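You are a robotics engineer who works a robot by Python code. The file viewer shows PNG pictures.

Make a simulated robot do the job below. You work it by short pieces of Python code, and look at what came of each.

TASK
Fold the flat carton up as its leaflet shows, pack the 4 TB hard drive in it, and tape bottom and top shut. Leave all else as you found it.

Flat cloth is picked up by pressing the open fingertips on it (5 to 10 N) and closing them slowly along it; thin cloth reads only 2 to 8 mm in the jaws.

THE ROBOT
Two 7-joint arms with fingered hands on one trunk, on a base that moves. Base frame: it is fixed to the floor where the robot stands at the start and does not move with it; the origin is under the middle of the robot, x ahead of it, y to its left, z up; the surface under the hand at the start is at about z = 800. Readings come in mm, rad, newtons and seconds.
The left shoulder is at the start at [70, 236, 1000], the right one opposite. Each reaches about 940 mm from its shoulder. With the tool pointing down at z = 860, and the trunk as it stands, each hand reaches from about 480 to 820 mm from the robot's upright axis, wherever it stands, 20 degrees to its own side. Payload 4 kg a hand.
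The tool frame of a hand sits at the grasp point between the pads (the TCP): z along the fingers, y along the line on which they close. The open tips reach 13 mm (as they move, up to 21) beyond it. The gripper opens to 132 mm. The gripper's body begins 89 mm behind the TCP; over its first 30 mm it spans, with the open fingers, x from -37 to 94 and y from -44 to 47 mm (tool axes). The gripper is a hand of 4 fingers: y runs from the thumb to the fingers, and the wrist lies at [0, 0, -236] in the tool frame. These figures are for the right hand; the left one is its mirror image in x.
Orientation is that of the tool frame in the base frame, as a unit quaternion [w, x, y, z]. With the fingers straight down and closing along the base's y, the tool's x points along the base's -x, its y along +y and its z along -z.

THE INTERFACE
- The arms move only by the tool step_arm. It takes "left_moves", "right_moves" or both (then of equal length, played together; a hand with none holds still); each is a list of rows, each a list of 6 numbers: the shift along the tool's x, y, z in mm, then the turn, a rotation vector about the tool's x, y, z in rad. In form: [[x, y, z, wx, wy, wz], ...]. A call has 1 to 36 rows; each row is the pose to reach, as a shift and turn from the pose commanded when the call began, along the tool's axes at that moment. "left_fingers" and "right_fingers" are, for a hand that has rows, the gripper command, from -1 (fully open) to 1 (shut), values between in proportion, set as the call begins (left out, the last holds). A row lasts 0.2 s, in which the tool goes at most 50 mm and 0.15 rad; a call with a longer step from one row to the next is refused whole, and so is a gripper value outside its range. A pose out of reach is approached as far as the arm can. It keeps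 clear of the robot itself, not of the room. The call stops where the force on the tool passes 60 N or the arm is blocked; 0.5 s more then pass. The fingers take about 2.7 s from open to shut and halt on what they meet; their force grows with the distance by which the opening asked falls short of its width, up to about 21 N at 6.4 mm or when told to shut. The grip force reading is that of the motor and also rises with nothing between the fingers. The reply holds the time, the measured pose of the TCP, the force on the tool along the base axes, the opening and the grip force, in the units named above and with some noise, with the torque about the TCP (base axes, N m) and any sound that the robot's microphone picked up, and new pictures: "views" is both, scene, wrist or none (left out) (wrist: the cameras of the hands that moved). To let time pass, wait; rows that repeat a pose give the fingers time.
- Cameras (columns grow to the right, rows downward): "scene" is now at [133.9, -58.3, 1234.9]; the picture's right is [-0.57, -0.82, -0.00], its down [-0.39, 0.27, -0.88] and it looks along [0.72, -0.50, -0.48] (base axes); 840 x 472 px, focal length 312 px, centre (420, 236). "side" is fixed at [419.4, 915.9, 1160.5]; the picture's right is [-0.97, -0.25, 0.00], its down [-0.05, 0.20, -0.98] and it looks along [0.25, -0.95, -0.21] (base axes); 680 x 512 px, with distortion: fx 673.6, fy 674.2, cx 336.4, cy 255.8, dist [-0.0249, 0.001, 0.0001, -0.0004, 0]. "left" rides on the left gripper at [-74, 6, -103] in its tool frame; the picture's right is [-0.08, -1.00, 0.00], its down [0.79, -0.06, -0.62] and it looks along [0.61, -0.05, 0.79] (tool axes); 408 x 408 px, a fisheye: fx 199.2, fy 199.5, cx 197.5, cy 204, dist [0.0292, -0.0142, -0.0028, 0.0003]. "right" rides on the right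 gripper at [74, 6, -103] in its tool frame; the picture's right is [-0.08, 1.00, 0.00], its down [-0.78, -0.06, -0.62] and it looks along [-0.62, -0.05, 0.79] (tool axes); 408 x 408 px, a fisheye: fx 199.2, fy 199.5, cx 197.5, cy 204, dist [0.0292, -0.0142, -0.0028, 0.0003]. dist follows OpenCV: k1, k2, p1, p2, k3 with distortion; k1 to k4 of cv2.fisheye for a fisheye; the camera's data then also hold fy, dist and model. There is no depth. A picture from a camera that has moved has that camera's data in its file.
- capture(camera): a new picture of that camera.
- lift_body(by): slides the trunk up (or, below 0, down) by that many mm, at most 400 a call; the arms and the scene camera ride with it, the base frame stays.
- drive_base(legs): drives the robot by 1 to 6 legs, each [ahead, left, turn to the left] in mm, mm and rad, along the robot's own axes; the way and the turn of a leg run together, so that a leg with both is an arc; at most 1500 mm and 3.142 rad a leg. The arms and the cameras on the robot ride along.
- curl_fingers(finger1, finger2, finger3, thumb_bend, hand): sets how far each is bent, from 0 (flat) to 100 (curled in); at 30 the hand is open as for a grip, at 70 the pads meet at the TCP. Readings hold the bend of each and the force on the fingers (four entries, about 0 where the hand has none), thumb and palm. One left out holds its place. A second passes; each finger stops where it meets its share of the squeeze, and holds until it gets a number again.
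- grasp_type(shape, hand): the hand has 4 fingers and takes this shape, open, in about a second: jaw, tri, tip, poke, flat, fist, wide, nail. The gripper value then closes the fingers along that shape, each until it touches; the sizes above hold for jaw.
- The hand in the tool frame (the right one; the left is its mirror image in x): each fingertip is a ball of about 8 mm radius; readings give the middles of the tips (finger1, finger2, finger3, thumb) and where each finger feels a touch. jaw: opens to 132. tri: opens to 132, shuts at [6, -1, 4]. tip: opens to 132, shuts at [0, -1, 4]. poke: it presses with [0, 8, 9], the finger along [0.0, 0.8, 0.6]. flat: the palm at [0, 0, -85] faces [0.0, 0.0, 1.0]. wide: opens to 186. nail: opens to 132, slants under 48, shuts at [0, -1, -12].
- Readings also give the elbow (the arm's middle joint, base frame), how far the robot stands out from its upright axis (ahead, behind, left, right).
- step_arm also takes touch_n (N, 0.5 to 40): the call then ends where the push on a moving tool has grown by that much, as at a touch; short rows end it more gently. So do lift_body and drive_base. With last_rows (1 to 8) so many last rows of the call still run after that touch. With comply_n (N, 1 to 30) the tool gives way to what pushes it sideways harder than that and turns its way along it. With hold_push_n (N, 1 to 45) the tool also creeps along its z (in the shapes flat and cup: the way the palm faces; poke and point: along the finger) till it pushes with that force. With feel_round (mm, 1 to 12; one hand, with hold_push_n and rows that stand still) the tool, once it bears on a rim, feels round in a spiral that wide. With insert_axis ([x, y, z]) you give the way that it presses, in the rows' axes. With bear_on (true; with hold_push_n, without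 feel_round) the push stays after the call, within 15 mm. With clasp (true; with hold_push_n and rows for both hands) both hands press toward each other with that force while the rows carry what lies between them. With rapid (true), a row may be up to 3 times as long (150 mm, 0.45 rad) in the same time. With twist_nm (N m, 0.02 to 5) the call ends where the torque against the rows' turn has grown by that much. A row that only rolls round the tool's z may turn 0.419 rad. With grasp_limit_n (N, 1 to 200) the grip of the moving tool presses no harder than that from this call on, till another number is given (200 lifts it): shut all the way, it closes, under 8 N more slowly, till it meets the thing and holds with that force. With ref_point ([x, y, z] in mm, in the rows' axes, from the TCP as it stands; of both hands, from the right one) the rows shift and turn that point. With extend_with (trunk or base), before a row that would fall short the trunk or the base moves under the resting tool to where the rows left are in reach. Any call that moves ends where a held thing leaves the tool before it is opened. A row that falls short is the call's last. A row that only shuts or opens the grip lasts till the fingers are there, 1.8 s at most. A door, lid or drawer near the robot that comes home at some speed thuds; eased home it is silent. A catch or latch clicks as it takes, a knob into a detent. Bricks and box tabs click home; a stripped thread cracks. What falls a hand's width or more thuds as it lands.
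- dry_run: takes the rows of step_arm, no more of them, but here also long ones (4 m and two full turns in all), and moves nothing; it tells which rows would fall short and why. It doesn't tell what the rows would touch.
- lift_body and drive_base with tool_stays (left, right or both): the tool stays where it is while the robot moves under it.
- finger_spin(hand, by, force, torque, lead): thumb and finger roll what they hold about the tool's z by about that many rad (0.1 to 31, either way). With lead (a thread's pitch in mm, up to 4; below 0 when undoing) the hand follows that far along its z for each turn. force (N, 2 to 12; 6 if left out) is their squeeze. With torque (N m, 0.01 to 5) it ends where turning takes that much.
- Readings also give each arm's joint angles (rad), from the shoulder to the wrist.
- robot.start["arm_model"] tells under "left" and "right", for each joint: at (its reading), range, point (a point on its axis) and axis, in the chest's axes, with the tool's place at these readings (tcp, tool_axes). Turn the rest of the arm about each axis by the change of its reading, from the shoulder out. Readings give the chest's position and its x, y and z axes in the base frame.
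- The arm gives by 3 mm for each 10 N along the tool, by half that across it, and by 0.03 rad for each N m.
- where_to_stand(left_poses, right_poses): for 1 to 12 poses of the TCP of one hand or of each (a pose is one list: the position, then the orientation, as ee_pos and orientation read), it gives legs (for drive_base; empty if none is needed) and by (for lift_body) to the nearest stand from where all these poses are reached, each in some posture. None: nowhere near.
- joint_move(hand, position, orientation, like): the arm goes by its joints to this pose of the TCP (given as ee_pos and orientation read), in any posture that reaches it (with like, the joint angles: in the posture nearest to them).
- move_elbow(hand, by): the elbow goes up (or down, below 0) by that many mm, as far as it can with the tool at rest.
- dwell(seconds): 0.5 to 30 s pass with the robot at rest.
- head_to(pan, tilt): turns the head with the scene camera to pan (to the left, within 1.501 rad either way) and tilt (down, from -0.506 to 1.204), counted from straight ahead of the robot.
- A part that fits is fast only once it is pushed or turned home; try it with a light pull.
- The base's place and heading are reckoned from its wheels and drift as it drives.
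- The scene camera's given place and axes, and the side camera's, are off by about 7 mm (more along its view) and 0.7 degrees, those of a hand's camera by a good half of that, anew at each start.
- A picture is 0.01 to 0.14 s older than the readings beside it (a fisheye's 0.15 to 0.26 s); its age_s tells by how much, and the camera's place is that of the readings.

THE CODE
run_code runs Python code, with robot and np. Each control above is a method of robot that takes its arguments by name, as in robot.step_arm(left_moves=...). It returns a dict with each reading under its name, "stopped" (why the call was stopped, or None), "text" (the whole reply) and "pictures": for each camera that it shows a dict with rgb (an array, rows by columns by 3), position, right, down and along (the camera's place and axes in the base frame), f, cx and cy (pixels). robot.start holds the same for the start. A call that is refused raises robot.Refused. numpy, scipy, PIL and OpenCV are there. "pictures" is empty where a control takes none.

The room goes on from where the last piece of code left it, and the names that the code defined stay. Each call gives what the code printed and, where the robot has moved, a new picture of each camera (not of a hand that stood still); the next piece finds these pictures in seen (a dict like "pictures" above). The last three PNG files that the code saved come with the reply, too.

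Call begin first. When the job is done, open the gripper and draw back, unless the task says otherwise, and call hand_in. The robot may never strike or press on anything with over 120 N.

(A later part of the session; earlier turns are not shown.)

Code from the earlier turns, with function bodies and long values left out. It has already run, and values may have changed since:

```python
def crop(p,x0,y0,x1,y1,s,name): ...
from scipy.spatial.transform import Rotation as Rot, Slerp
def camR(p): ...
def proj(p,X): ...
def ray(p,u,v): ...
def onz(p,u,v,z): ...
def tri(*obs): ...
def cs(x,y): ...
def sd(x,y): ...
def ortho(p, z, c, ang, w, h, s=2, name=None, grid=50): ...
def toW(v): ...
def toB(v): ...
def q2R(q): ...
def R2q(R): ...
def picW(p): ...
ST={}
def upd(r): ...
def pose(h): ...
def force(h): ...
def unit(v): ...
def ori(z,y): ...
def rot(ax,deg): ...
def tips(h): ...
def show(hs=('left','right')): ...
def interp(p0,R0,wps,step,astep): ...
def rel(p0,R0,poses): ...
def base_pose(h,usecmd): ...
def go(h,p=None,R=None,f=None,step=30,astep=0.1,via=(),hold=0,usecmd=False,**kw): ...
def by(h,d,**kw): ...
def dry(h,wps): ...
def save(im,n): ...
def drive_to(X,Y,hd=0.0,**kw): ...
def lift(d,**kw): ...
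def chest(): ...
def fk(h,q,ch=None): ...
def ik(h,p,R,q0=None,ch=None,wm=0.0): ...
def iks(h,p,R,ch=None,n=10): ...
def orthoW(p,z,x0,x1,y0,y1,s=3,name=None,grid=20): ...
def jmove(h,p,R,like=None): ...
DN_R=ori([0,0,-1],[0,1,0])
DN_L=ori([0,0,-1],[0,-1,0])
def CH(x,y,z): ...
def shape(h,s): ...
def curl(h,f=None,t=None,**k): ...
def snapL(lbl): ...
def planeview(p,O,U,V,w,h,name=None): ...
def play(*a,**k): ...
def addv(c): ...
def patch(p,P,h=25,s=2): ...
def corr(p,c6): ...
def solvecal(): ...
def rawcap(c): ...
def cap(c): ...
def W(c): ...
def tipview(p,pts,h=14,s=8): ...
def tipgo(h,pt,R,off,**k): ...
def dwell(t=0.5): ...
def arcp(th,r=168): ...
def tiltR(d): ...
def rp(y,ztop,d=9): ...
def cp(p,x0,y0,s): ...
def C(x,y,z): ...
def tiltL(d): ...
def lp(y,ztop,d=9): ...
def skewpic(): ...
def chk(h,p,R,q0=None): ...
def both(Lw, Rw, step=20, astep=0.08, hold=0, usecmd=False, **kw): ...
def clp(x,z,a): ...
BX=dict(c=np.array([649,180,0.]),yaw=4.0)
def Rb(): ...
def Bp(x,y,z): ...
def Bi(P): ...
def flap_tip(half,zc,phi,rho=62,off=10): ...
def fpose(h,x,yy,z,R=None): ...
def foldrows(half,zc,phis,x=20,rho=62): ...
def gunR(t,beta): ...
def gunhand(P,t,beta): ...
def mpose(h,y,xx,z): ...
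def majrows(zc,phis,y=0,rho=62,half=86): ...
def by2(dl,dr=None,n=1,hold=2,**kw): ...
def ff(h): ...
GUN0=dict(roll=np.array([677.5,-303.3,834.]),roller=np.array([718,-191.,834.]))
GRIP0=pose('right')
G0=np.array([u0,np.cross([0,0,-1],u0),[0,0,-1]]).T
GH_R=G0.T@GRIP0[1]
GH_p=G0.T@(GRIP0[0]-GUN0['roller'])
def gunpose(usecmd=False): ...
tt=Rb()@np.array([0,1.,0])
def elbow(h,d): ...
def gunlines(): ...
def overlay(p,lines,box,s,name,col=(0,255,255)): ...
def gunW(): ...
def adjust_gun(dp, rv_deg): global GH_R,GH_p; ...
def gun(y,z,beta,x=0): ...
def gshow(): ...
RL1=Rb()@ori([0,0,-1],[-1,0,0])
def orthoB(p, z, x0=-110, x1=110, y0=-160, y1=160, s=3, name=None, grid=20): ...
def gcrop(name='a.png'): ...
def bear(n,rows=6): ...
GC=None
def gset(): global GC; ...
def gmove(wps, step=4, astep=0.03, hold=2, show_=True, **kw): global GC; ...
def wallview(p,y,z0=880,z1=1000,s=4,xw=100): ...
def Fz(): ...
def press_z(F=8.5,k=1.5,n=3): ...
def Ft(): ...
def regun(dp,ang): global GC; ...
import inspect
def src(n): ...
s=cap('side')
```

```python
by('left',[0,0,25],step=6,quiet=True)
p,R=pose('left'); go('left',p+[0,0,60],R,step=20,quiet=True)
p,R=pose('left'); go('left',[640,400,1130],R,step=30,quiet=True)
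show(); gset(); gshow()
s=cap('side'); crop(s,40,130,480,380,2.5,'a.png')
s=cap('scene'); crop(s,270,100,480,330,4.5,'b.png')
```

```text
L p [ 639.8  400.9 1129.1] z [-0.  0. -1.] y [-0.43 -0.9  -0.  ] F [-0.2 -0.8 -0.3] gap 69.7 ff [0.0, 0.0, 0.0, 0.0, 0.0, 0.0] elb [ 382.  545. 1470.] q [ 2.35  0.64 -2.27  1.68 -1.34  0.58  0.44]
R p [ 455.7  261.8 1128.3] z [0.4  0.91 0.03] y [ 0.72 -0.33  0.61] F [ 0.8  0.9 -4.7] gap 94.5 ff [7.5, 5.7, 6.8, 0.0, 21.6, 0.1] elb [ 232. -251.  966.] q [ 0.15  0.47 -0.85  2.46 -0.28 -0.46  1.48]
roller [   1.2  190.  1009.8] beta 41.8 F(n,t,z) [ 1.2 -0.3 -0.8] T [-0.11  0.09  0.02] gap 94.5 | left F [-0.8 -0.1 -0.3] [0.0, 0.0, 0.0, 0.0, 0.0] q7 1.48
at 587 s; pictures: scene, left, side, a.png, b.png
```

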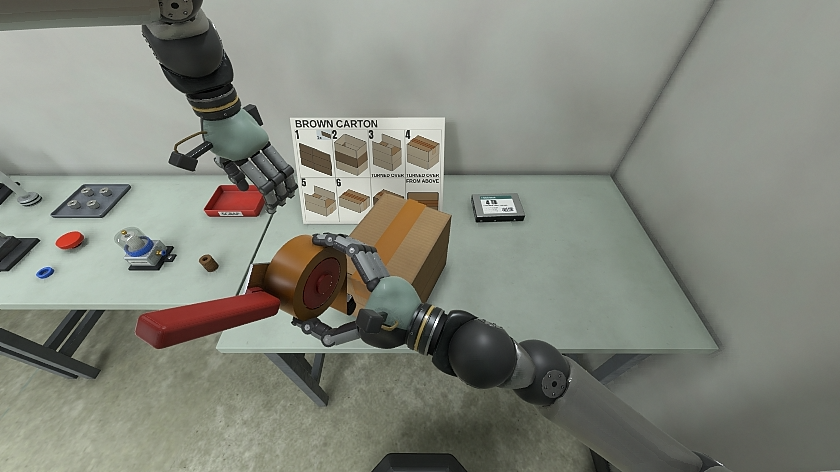

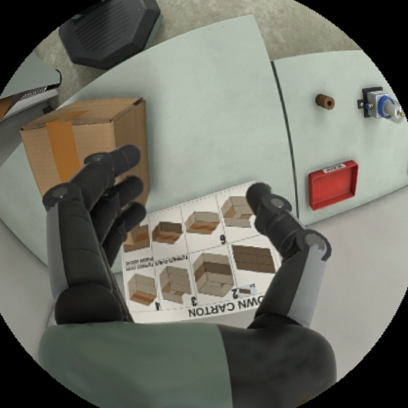

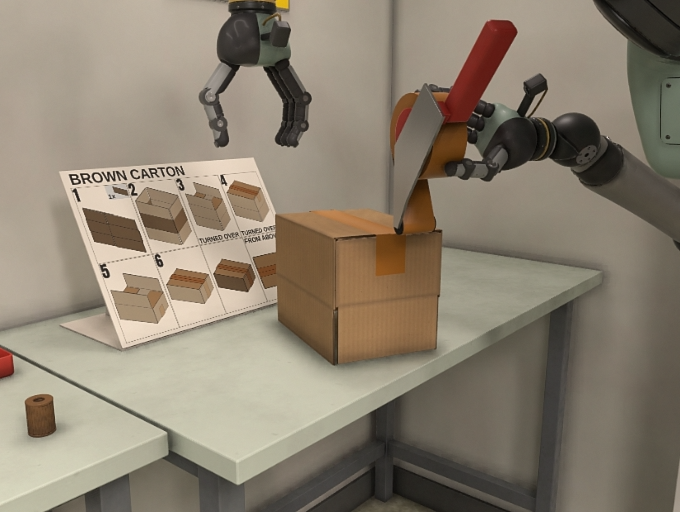

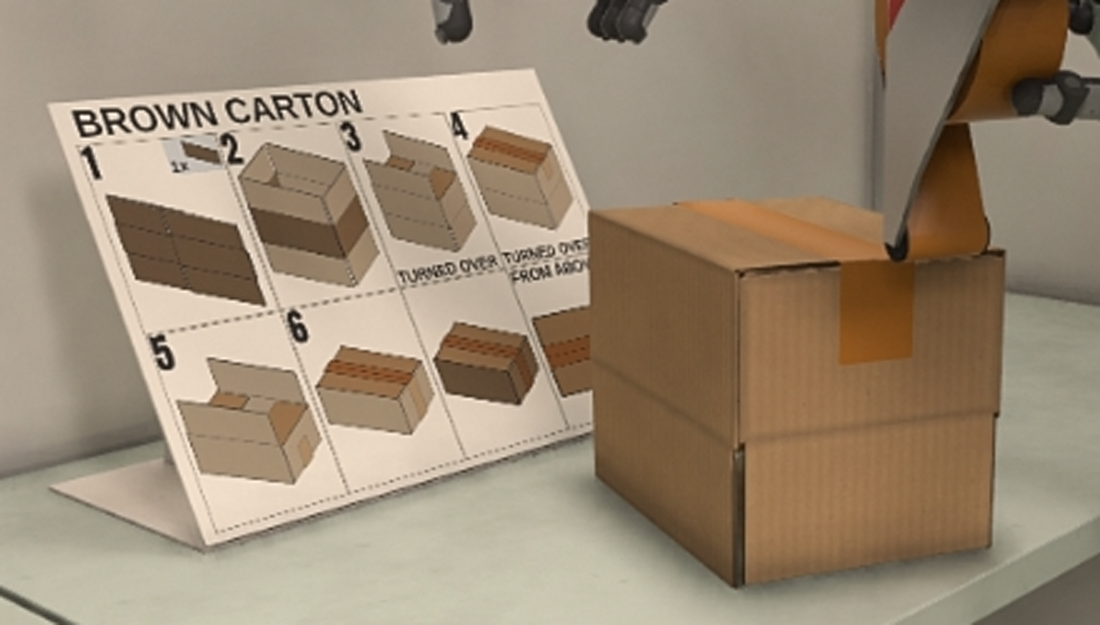

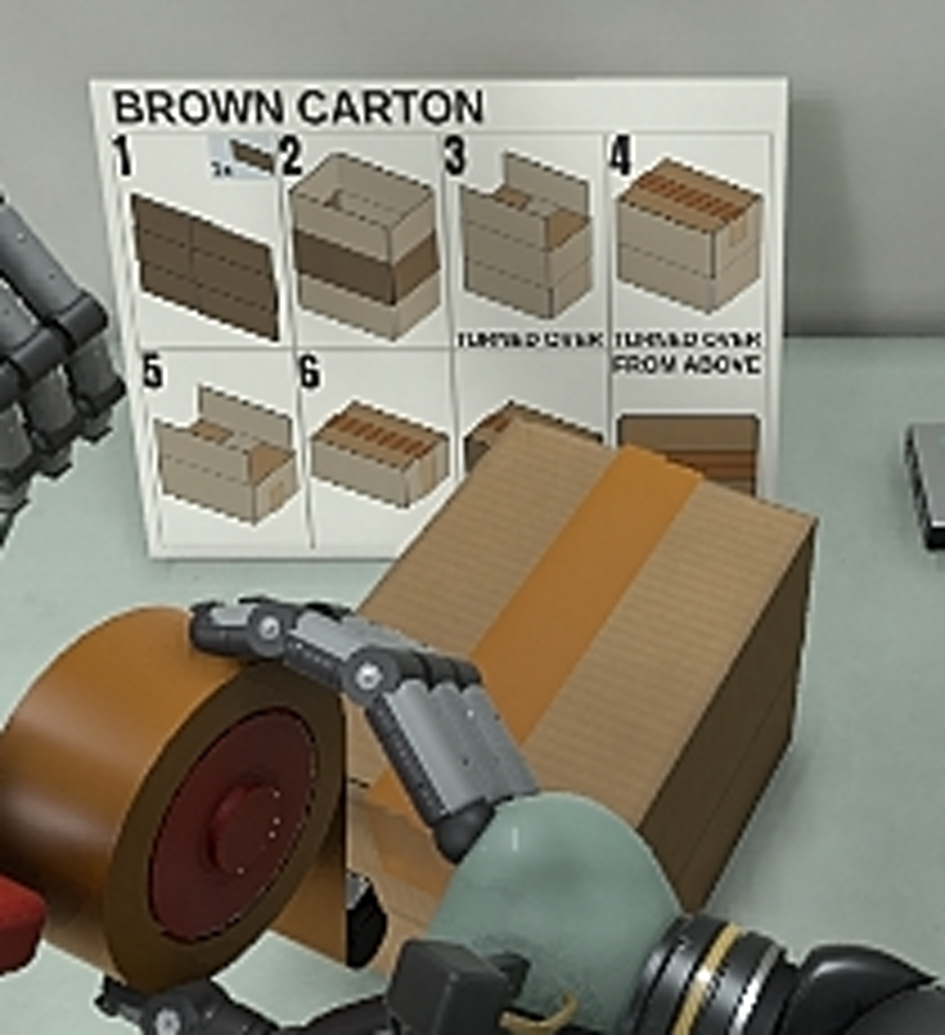

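```python
print(GUN0); print(G0.round(3)); print(GRIP0); print(GH_R.round(3),GH_p.round(1)); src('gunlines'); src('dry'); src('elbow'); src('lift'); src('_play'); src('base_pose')
Pr=np.array(GUN0['roller'],float)
pH=Pr+G0@GH_p; RH=G0@GH_R
print(pH,RH.round(3))
```

```text
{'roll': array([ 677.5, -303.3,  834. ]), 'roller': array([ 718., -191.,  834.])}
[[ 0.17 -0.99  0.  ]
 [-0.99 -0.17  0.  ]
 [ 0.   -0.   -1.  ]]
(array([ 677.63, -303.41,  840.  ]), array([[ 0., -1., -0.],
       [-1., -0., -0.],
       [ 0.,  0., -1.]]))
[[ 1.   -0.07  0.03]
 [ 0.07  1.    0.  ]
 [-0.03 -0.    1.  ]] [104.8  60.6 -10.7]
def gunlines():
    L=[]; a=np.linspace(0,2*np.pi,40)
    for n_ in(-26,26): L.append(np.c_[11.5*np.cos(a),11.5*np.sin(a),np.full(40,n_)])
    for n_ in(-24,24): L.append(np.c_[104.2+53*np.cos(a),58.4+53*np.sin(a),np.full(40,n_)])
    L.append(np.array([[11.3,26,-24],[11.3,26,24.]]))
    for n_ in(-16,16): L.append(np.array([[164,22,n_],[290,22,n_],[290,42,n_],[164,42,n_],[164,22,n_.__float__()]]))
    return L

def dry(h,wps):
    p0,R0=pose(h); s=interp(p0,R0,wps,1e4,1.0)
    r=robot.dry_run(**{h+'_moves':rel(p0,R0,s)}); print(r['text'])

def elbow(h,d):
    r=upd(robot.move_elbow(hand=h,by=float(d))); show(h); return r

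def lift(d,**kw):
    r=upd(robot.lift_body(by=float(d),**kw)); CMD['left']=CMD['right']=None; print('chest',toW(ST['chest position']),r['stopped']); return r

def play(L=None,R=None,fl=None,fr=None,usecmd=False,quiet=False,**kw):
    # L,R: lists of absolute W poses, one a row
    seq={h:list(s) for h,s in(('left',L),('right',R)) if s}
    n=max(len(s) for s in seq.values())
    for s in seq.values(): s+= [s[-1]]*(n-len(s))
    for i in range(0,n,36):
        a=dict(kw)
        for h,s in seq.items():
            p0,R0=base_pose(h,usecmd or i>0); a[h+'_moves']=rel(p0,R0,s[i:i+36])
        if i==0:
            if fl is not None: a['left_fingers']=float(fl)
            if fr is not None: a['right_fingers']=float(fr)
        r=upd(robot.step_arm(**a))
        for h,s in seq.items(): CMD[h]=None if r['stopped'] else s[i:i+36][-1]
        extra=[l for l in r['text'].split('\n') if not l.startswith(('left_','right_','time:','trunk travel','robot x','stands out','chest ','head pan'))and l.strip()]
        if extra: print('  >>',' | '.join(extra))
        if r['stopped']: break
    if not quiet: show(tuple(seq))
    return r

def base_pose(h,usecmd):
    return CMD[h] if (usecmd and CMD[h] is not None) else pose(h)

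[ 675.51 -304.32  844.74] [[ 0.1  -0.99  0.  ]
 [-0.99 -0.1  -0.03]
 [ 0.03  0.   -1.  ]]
at 587 s; pictures: none, as the robot has not moved
```

```python
from scipy.spatial.transform import Slerp
def half(Ra,Rb_,t=.5): return Ra@Rot.from_rotvec(Rot.from_matrix(Ra.T@Rb_).as_rotvec()*t).as_matrix()
R80=gunR(tt,80)@GH_R; Rdn=ori([0,0,-1],[.42,.9,0])
wps=[gun(150,1075,55),(np.array([620,190,1170.]),R80),(np.array([640,80,1160.]),half(R80,Rdn)),(np.array([620,-60,1120.]),Rdn),(np.array([640,-220,1020.]),RH),(np.array([670,-295,950.]),RH)]
def gunpts(p,R):
    G_=R@GH_R.T; P=p-G_@GH_p; return np.vstack([P+l@G_.T for l in gunlines()])
p0,R0=pose('right')
for w in wps:
    for p,R in interp(p0,R0,[w],60,0.35):
        X=gunpts(p,R); print(p.round(0),'gun X',X[:,0].min().round(),X[:,0].max().round(),'Y',X[:,1].min().round(),X[:,1].max().round(),'zmin',X[:,2].min().round())
    p0,R0=w; print()
dry('right',wps)
```

```text
[ 468.  255. 1185.] gun X 308.0 540.0 Y 215.0 354.0 zmin 1064.0

[ 518.  234. 1180.] gun X 351.0 604.0 Y 187.0 336.0 zmin 1067.0
[ 569.  212. 1175.] gun X 397.0 668.0 Y 159.0 316.0 zmin 1073.0
[ 620.  190. 1170.] gun X 447.0 730.0 Y 132.0 295.0 zmin 1081.0

[ 627.  153. 1167.] gun X 451.0 731.0 Y 78.0 254.0 zmin 1074.0
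[ 633.  117. 1163.] gun X 454.0 732.0 Y 27.0 211.0 zmin 1073.0
[ 640.   80. 1160.] gun X 459.0 734.0 Y -21.0 166.0 zmin 1077.0

[ 633.   33. 1147.] gun X 450.0 724.0 Y -75.0 108.0 zmin 1077.0
[ 627.  -13. 1133.] gun X 441.0 716.0 Y -123.0 49.0 zmin 1080.0
[ 620.  -60. 1120.] gun X 433.0 708.0 Y -166.0 -9.0 zmin 1084.0

[ 623.  -83. 1106.] gun X 435.0 736.0 Y -162.0 -32.0 zmin 1070.0
[ 626. -106. 1091.] gun X 450.0 754.0 Y -186.0 -55.0 zmin 1055.0
[ 629. -129. 1077.] gun X 479.0 762.0 Y -256.0 -77.0 zmin 1041.0
[ 631. -151. 1063.] gun X 521.0 759.0 Y -315.0 -99.0 zmin 1027.0
[ 634. -174. 1049.] gun X 573.0 745.0 Y -359.0 -93.0 zmin 1013.0
[ 637. -197. 1034.] gun X 586.0 723.0 Y -386.0 -90.0 zmin 998.0
[ 640. -220. 1020.] gun X 589.0 709.0 Y -400.0 -95.0 zmin 983.0

[ 655. -258.  985.] gun X 604.0 724.0 Y -437.0 -133.0 zmin 948.0
[ 670. -295.  950.] gun X 619.0 739.0 Y -475.0 -170.0 zmin 913.0

every row is in reach
right fingertips at the last pose, as now bent (base frame): [[420.0, -555.0, 946.0], [424.0, -532.0, 945.0], [437.0, -512.0, 945.0], [535.0, -571.0, 947.0]]
at 587 s; pictures: scene, side
```

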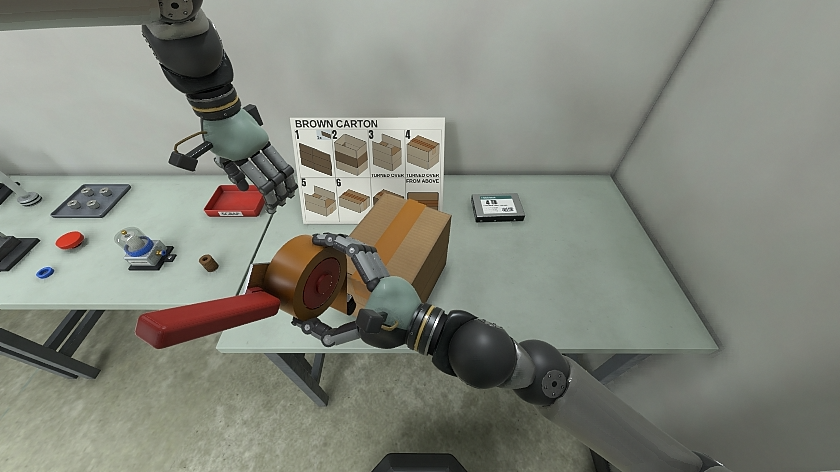

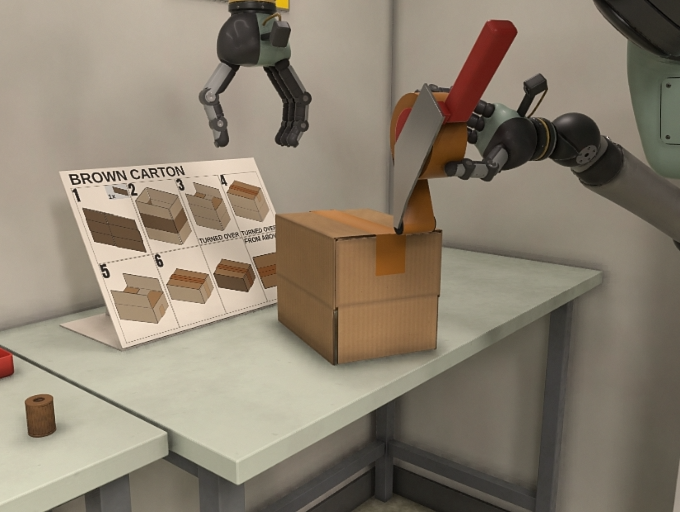

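```python
go('left',[620,450,1130],quiet=True)
for w in wps[:4]:
    r=go('right',w[0],w[1],step=25,astep=0.08,quiet=True); show(('right',))
    if r['stopped']: break
```

```text
R p [ 465.8  256.4 1185.5] z [0.41 0.91 0.02] y [ 0.57 -0.27  0.78] F [ 0.4 -0.5 -5. ] gap 94.4 ff [7.5, 5.7, 6.6, 0.0, 22.0, 0.0] elb [186. -66. 934.] q [-0.01 -0.11 -0.3   2.52 -1.16 -0.62  1.47]
R p [ 619.   187.9 1168.5] z [0.4  0.92 0.  ] y [ 0.22 -0.1   0.97] F [ 0.3 -0.5 -4.4] gap 94.4 ff [7.6, 5.5, 6.2, 0.0, 22.3, 0.0] elb [ 301. -134.  958.] q [ 0.33  0.06 -0.08  2.12 -1.19 -0.3   1.07]
R p [ 639.6   79.7 1159.7] z [ 0.24  0.67 -0.7 ] y [0.4  0.59 0.7 ] F [-0.2  0.5 -3.8] gap 94.4 ff [7.7, 5.3, 6.3, 0.1, 21.0, 0.1] elb [ 433. -325. 1220.] q [ 1.28  0.72 -0.8   1.95 -1.4   0.05  1.7 ]
R p [ 619.6  -58.2 1119.3] z [-0.01  0.   -1.  ] y [ 0.42  0.91 -0.  ] F [ 0.3  0.1 -4.3] gap 94.6 ff [8.4, 5.7, 7.0, 0.0, 19.7, 0.1] elb [ 422. -273. 1443.] q [ 2.16  0.57 -1.93  1.75 -1.47  0.48  1.55]
at 598 s; pictures: scene, right, left, side
```

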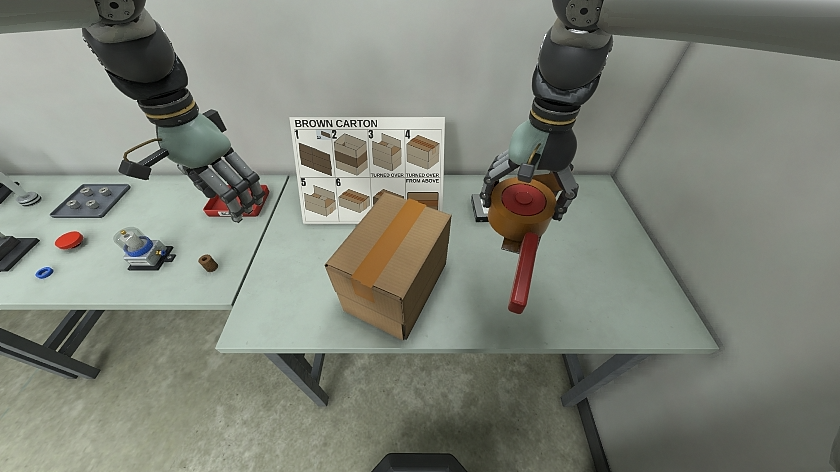

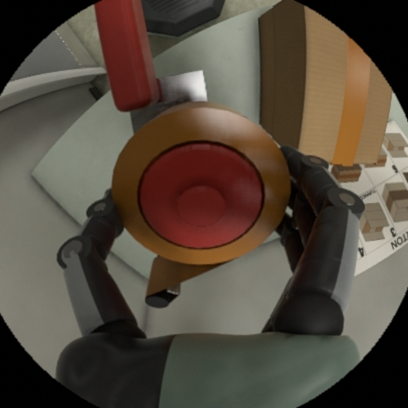

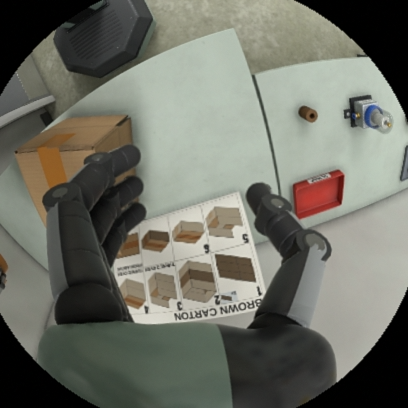

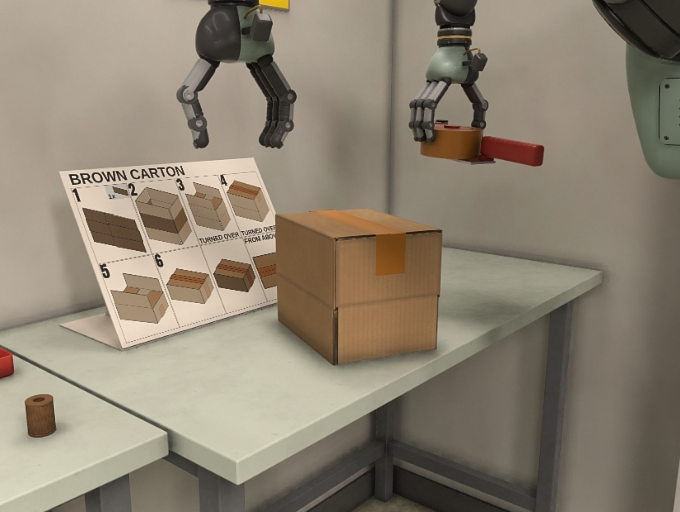

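```python
for w in wps[4:]:
    r=go('right',w[0],w[1],step=25,astep=0.08,quiet=True); show(('right',))
    if r['stopped']: break
if not r['stopped']:
    r=go('right',pH+[0,0,22],RH,step=15,hold=2)
s=cap('scene'); crop(s,300,170,480,350,5,'a.png')
```

```text
R p [ 640.7 -223.4 1022.5] z [ 0.   -0.03 -1.  ] y [-0.99 -0.1  -0.  ] F [ 0.3 -0.5 -3.5] gap 94.6 ff [8.4, 5.7, 7.1, 0.1, 19.7, 0.0] elb [ 386. -341. 1416.] q [ 2.2   0.78 -2.36  1.7  -1.22  0.36 -0.85]
R p [ 671.1 -293.6  949.6] z [ 0.01 -0.03 -1.  ] y [-1.  -0.1 -0. ] F [ 0.2  0.1 -4.7] gap 94.6 ff [8.5, 5.7, 7.0, 0.1, 19.7, 0.0] elb [ 400. -357. 1351.] q [ 1.94  0.84 -2.25  1.44 -1.21  0.26 -1.11]
R p [ 675.9 -305.3  866.3] z [-0.   -0.03 -1.  ] y [-1.  -0.1  0. ] F [ 0.8  0.2 -4.2] gap 94.6 ff [8.2, 5.7, 7.0, 0.0, 19.8, 0.1] elb [ 411. -354. 1291.] q [ 1.68  0.84 -2.11  1.3  -1.16  0.16 -1.19]
at 607 s; pictures: scene, right, side, a.png
```

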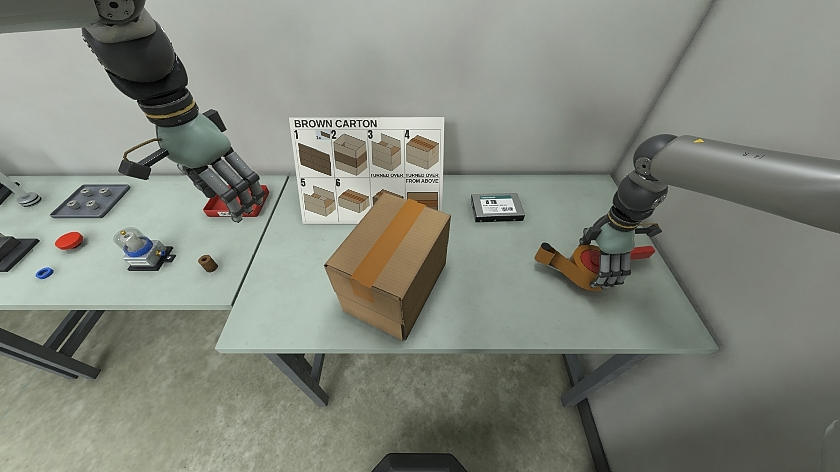

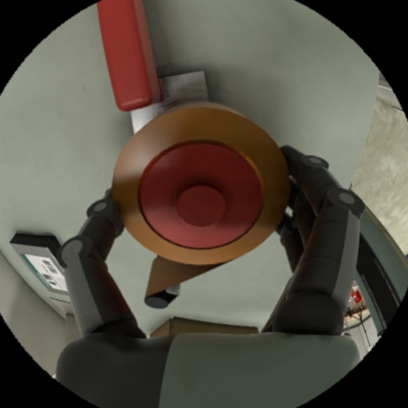

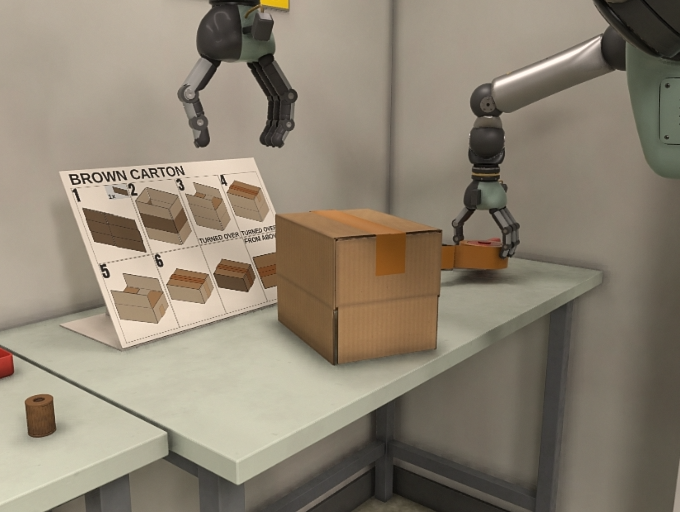

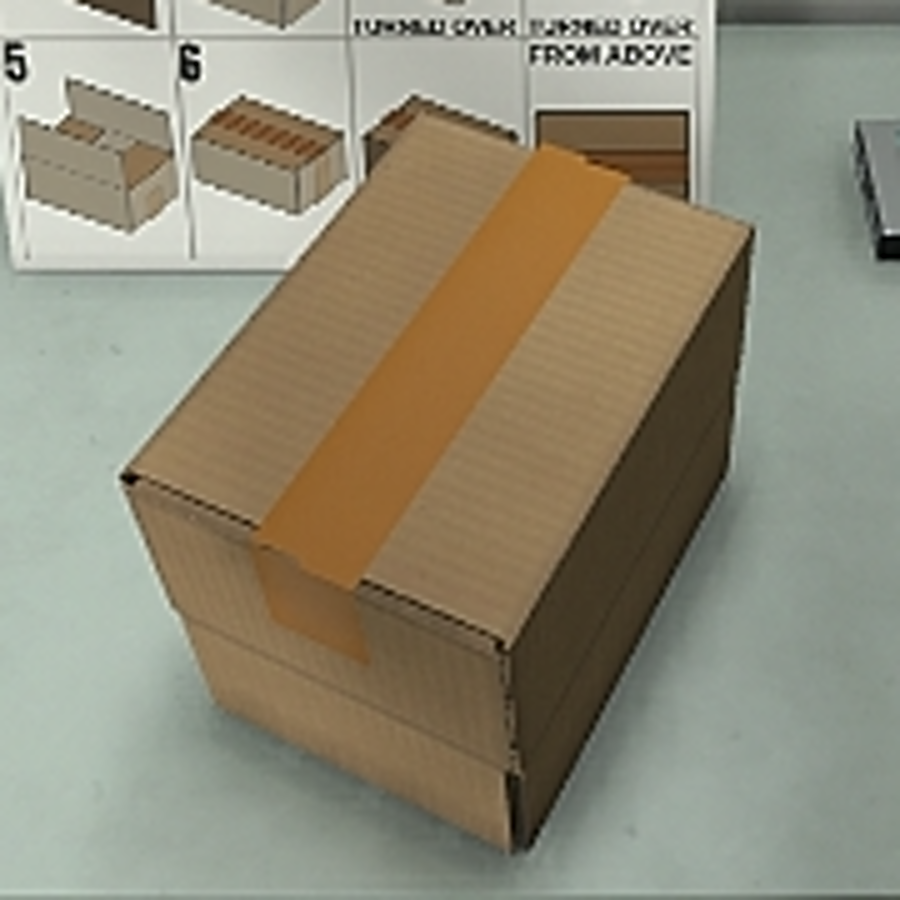

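```python
r=go('right',pH+[0,0,-10],RH,step=2,touch_n=3)
r=dwell(0.6); show(('right',)); print(toW(ST['right_wrist_torque']))
```

```text
R p [ 675.1 -304.1  844.6] z [ 0.   -0.03 -1.  ] y [-1.  -0.1  0. ] F [-0.4  0.1 -1.1] gap 94.7 ff [8.2, 5.6, 6.9, 0.0, 19.5, 0.1] elb [ 416. -351. 1278.] q [ 1.63  0.82 -2.11  1.26 -1.12  0.15 -1.2 ]
STOPPED: stopped in row 14 (right hand): the force on the tool changed by as much as was asked; the commanded pose now lies on the row's line, as far along as the tool got
R p [ 675.1 -303.9  844.5] z [ 0.   -0.03 -1.  ] y [-1.  -0.1  0. ] F [ 0.2  0.8 -1.8] gap 94.7 ff [8.2, 5.8, 6.9, 0.1, 19.5, 0.0] elb [ 416. -351. 1278.] q [ 1.63  0.82 -2.11  1.26 -1.12  0.15 -1.2 ]
[-0.11  0.03 -0.01]
at 611 s; pictures: scene, right, side
```

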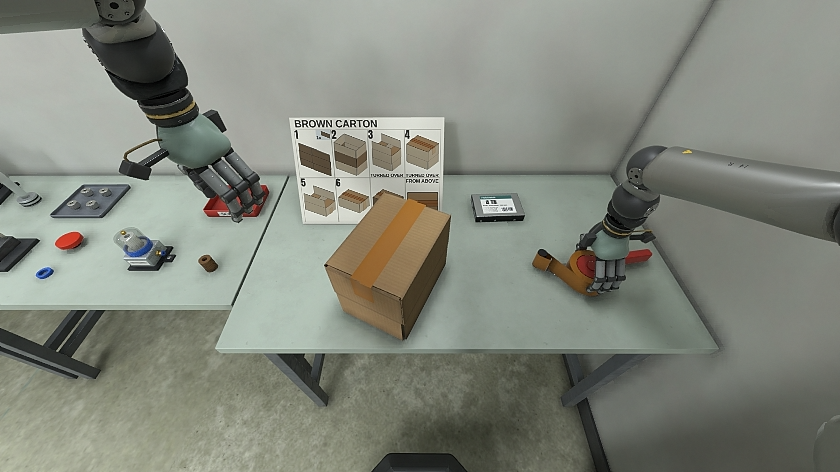

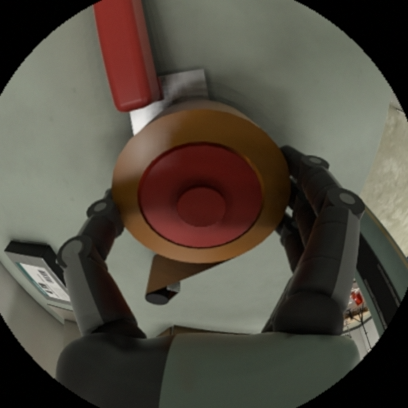

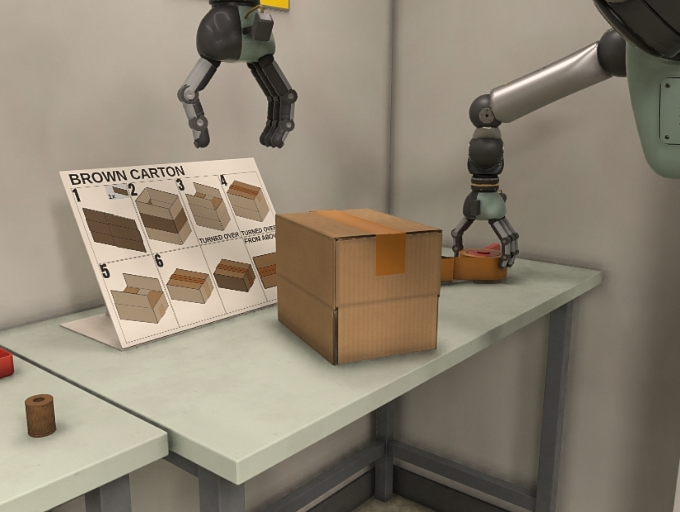

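```python
p,R=pose('right'); go('right',p+[0,0,-1.2],R,hold=2)
GRIP1=pose('right'); GH_old=(GH_R.copy(),GH_p.copy())
p,R=pose('right'); go('right',p,R,f=-1,hold=8)
go('right',p+[0,0,70],R,step=12,quiet=True)
go('right',[660,-250,1000],R,step=25)
s=cap('scene'); o=orthoW(s,858,560,800,-520,-140,s=2.5,name='a.png')
```

```text
R p [ 674.1 -303.7  843.7] z [ 0.   -0.04 -1.  ] y [-1.  -0.1  0. ] F [ 0.1  0.5 -0.3] gap 94.7 ff [7.9, 5.7, 6.9, 0.0, 19.7, 0.1] elb [ 416. -351. 1277.] q [ 1.63  0.83 -2.11  1.27 -1.12  0.15 -1.19]
R p [ 675.  -304.5  842.2] z [ 0.   -0.03 -1.  ] y [-1.  -0.1  0. ] F [0.3 0.  0.2] gap 131.8 ff [0.0, 0.0, 0.0, 0.1, 0.0, 0.0] elb [ 416. -350. 1274.] q [ 1.63  0.83 -2.11  1.26 -1.11  0.15 -1.2 ]
R p [ 661.  -249.7  998.6] z [ 0.   -0.04 -1.  ] y [-1.   -0.09 -0.  ] F [0.8 0.6 0.5] gap 131.8 ff [0.1, 0.0, 0.0, 0.0, 0.0, 0.0] elb [ 398. -351. 1370.] q [ 2.    0.83 -2.15  1.55 -1.35  0.26 -1.  ]
at 618 s; pictures: scene, right, side, a.png
```

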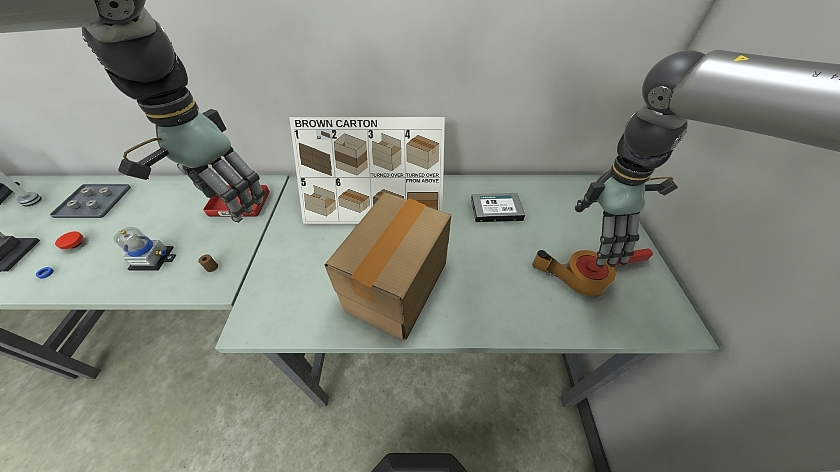

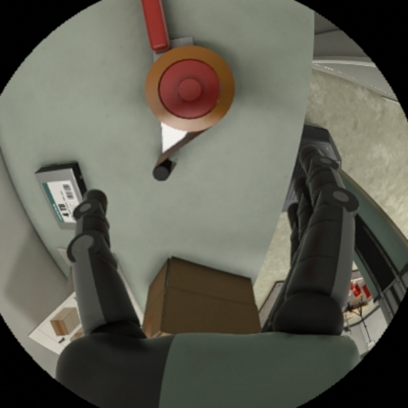

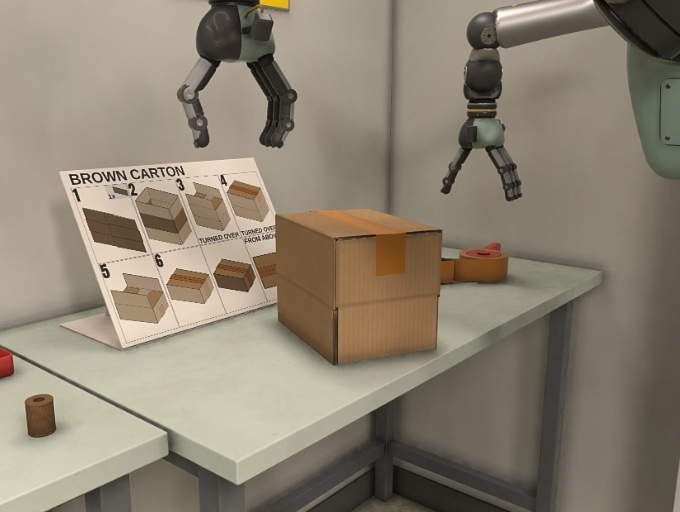

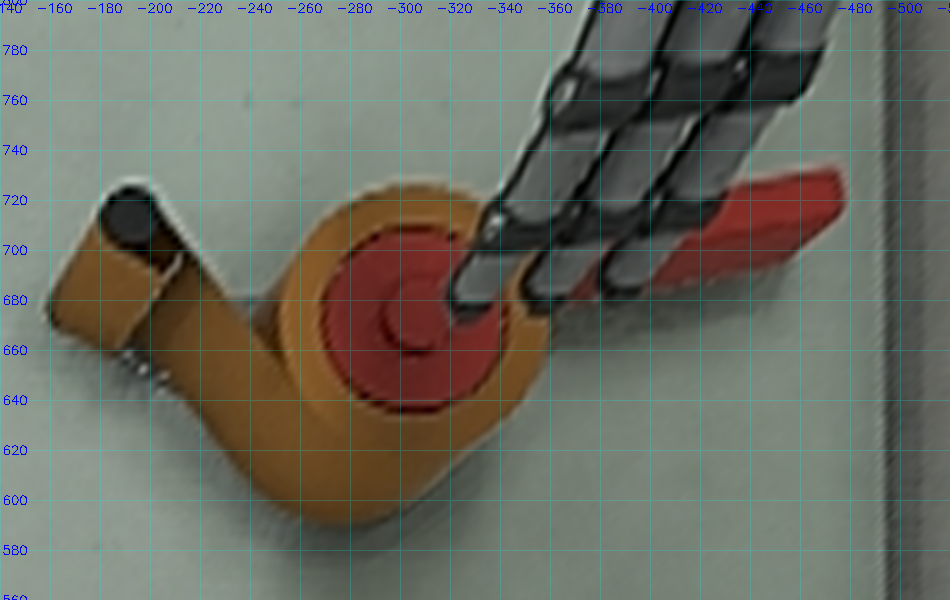

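```python
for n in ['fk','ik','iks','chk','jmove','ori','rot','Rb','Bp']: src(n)
am=robot.start['arm_model']
print([j['range'] for j in am['left']['joints']] if 'joints' in am['left'] else am['left'])
print(CH if not callable(CH) else CH())
print(DN_L,DN_R,RL1)
```

```text
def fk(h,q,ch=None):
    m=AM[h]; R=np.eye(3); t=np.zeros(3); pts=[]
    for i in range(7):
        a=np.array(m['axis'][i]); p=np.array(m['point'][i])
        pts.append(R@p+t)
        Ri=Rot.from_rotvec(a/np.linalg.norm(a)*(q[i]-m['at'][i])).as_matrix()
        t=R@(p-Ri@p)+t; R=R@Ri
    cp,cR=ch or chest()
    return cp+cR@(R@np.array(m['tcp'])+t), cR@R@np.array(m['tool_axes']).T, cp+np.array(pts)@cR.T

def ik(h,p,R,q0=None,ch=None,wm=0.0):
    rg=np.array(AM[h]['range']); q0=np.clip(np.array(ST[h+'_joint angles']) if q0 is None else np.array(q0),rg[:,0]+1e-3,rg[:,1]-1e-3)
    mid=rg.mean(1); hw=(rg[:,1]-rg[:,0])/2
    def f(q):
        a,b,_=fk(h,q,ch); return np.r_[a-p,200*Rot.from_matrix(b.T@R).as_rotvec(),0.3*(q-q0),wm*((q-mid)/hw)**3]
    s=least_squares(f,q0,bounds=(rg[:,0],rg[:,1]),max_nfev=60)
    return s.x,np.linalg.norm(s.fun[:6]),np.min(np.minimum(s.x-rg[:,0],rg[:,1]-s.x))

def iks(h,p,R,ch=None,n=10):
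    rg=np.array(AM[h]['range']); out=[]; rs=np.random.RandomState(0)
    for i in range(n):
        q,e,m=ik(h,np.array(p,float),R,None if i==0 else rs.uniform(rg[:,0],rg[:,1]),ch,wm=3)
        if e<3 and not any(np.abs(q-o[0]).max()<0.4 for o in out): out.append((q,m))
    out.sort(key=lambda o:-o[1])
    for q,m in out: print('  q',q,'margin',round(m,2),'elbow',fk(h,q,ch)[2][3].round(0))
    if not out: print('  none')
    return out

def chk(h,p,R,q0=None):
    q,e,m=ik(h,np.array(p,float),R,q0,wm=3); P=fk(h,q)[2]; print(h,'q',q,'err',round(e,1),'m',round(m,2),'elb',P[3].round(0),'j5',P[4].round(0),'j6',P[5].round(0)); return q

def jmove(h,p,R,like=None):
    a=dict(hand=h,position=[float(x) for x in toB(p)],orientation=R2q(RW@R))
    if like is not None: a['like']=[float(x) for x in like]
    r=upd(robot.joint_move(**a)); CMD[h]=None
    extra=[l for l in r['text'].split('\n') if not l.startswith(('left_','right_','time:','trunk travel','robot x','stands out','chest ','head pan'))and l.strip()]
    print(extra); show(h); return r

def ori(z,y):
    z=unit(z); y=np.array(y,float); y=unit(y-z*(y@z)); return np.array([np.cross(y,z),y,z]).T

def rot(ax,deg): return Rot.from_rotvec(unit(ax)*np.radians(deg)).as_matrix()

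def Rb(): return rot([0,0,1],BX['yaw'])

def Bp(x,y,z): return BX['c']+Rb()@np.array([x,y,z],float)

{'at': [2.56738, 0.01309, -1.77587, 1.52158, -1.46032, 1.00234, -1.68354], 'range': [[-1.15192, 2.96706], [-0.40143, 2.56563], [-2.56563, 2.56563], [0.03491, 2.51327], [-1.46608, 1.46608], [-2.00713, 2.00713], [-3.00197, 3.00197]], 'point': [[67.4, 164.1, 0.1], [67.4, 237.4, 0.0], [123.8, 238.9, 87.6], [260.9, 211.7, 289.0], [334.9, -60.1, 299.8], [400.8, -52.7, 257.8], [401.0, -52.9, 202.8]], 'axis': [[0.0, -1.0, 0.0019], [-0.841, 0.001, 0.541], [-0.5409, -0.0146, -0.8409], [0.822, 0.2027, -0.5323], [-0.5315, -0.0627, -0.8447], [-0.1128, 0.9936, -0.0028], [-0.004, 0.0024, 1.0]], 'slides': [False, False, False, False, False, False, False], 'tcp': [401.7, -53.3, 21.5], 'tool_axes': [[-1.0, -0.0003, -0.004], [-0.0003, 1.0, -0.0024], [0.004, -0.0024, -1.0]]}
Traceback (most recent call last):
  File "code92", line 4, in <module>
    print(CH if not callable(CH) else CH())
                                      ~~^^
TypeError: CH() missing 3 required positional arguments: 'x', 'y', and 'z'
at 618 s; pictures: none, as the robot has not moved
```

```python
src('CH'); print(DN_L,DN_R,RL1)
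def clasp_pose(h,c,yaw,roll,half=87.5,off=13.0):
    n=np.array([np.cos(np.radians(yaw)),np.sin(np.radians(yaw)),0.])
    s=1 if h=='left' else -1
    z=-s*n; x=np.array([0,0,1.])*s   # camera down at roll 0
    R=rot(n,roll)@np.array([x,np.cross(z,x),z]).T
    return np.array(c,float)+s*n*(half+off),R
for cz in (1278,1150):
  ch=CH(92.5,125,cz)
  for yaw in (65,80,90):
    for h in('left','right'):
        print('cz',cz,'yaw',yaw,h)
        iks(h,*clasp_pose(h,[654,179.5,920],yaw,0),ch=ch,n=4)
```

```text
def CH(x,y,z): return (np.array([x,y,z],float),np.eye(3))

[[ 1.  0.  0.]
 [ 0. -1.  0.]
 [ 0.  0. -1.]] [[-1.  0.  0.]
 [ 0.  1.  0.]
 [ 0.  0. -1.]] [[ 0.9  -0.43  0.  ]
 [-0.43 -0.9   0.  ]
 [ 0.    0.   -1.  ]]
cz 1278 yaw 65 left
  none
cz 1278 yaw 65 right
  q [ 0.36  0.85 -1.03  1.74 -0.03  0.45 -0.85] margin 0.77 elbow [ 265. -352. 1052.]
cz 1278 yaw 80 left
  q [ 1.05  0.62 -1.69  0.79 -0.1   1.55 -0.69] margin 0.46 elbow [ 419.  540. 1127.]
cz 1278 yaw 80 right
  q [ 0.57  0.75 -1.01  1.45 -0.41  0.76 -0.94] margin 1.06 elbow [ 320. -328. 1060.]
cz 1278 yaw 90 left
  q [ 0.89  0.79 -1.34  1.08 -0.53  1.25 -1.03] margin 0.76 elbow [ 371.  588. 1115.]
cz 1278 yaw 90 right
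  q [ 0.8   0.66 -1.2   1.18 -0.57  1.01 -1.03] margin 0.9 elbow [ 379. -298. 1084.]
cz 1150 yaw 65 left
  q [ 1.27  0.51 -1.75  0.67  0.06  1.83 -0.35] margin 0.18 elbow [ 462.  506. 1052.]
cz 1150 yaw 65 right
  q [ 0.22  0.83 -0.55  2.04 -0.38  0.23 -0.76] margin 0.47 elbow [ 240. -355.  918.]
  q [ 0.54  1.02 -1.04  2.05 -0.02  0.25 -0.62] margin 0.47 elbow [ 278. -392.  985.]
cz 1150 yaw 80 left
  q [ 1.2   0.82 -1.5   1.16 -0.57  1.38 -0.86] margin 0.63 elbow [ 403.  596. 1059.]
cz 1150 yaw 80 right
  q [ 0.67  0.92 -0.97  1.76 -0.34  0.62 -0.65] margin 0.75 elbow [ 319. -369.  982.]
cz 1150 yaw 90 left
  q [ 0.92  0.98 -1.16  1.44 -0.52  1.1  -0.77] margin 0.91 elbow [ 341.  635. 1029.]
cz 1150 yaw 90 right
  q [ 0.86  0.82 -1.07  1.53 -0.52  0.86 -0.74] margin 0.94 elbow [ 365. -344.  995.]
at 618 s; pictures: none, as the robot has not moved
```

```python
s=cap('scene'); orthoB(s,989,name='a.png')
R=Rb()@ori([0,0,-1],[1,0,0])
r=go('right',[620,-120,1080],R,step=30,astep=0.1)
r=go('left',None,None,f=-1,hold=2,quiet=True)
both([mpose('left',55,125,1040)],[mpose('right',-55,125,1040)],step=30)
print(Bi(tips('left')).round(1),Bi(tips('right')).round(1))
```

```text
R p [ 620.  -120.3 1082.5] z [-0.01  0.   -1.  ] y [ 0.42  0.91 -0.  ] F [ 0.4 -0.1 -0.5] gap 131.8 ff [0.1, 0.0, 0.0, 0.0, 0.0, 0.0] elb [ 401. -311. 1437.] q [ 2.21  0.68 -2.12  1.81 -1.34  0.45  1.48]
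L p [ 691.4  383.8 1042. ] z [-0.  0. -1.] y [-0.43 -0.9  -0.  ] F [0.4 0.1 0.2] gap 132.2 ff [0.0, 0.0, 0.0, 0.0, 0.0, 0.0] elb [ 434.  516. 1424.] q [ 2.13  0.54 -2.28  1.51 -1.21  0.49  0.46]
R p [ 619.6  -23.4 1043.5] z [-0. -0. -1.] y [ 0.42  0.91 -0.  ] F [-0.2  0.4  0.7] gap 131.8 ff [0.0, 0.1, 0.0, 0.1, 0.0, 0.1] elb [ 447. -250. 1425.] q [ 2.1   0.48 -2.06  1.8  -1.24  0.39  1.71]
[[ 126.9   75.8 1037.1]
 [ 127.    52.4 1036.1]
 [ 127.1   30.7 1035.5]
 [ 276.6   53.  1038.4]] [[-124.6  -31.7 1038.5]
 [-123.6  -54.  1038.8]
 [-123.8  -77.7 1039. ]
 [-275.1  -56.3 1039.5]]
at 627 s; pictures: scene, right, left, side, a.png
```

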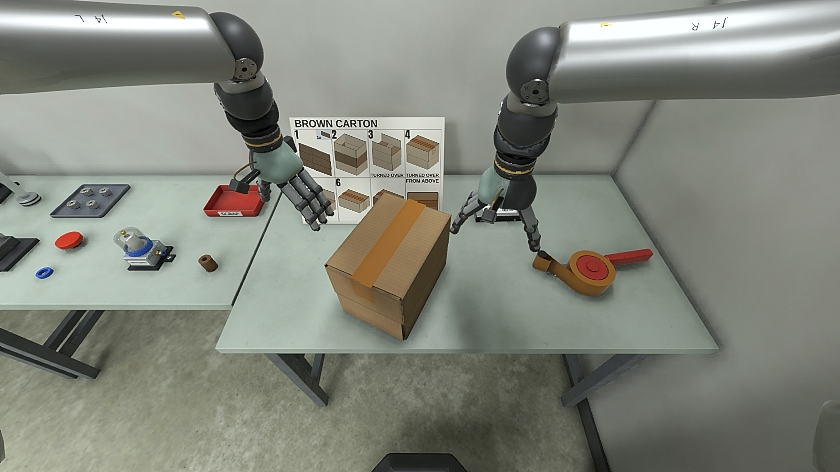

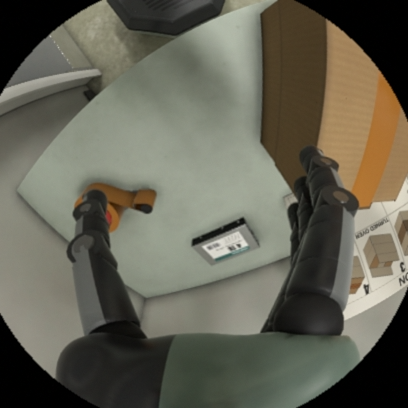

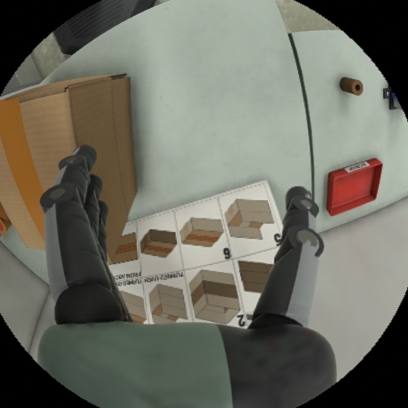

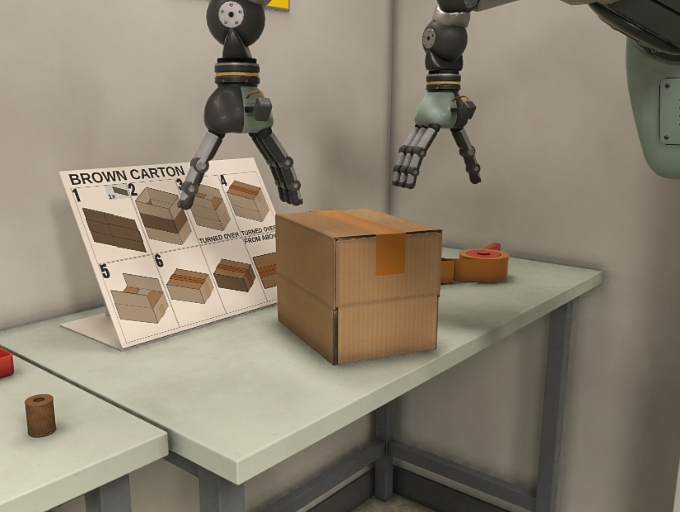

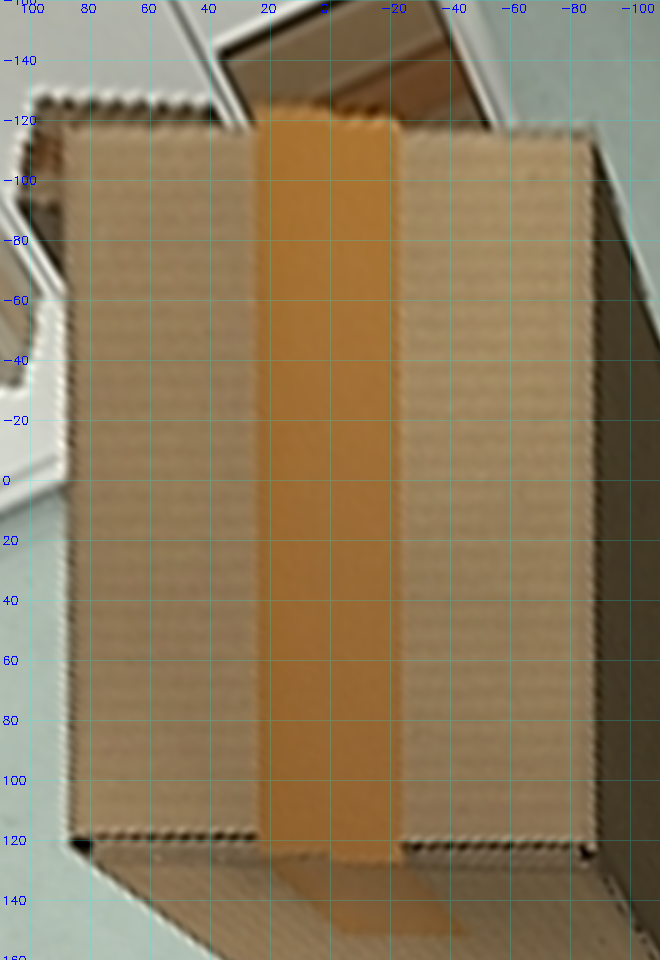

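```python
both([mpose('left',55,108,960),mpose('left',55,96.5,955)],[mpose('right',-55,108,960),mpose('right',-55,96.5,955)],step=12,hold=2)
print(Bi(tips('left')).round(1),Bi(tips('right')).round(1))
c0=BX['c'].copy(); y0=BX['yaw']; c1=np.array([650,135,0.]); y1=90
L=[];Rr=[]
for t in np.linspace(0,1,25)[1:]:
    BX['c']=c0+(c1-c0)*t; BX['yaw']=y0+(y1-y0)*t
    L.append(mpose('left',55,96,955)); Rr.append(mpose('right',-55,96,955))
r=play(L=L+L[-1:]*2,R=Rr+Rr[-1:]*2,usecmd=True)
print(Bi(tips('left')).round(1),Bi(tips('right')).round(1))
```

```text
L p [676.4 358.8 961.2] z [ 0. -0. -1.] y [-0.43 -0.9   0.  ] F [ 0.1  0.  -0.7] gap 132.2 ff [0.1, 0.0, 0.0, 0.1, 0.0, 0.1] elb [ 455.  517. 1375.] q [ 1.96  0.56 -2.22  1.58 -1.13  0.32  0.55]
R p [631.3   0.2 959.4] z [ 0. -0. -1.] y [ 0.43  0.9  -0.  ] F [ 0.6 -0.9 -0.4] gap 131.8 ff [0.1, 0.0, 0.0, 0.0, 0.1, 0.0] elb [ 475. -223. 1381.] q [ 1.93  0.4  -2.1   1.72 -1.14  0.26  1.74]
[[ 97.9  78.7 956.2]
 [ 98.   55.3 955.4]
 [ 98.1  33.6 955.1]
 [247.6  55.9 957.5]] [[ -97.9  -33.1  954.5]
 [ -97.6  -56.6  953.5]
 [ -97.7  -79.1  955.2]
 [-248.7  -56.   955.2]]
L p [592.2 305.6 962.2] z [ 0. -0. -1.] y [-0. -1.  0.] F [-0.4  0.2 -0.8] gap 131.4 ff [0.1, 0.1, 0.1, 0.1, 0.0, 0.0] elb [ 449.  532. 1375.] q [ 1.93  0.61 -2.08  1.91 -1.19  0.18  1.25]
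R p [705.  -36.1 961.2] z [ 0.01  0.   -1.  ] y [0.01 1.   0.  ] F [-0.1 -0.4 -0.3] gap 131.8 ff [0.0, 0.1, 0.0, 0.1, 0.1, 0.0] elb [ 483. -207. 1372.] q [ 1.91  0.35 -2.19  1.42 -1.11  0.38  1.07]
[[ 97.8  81.  956.6]
 [ 97.   58.9 957.8]
 [ 95.6  35.  957.8]
 [246.4  57.3 958.2]] [[ -97.2  -32.4  956.3]
 [ -96.3  -55.4  956. ]
 [ -96.9  -78.4  957.2]
 [-247.9  -55.2  956.9]]
at 635 s; pictures: scene, right, left, side
```

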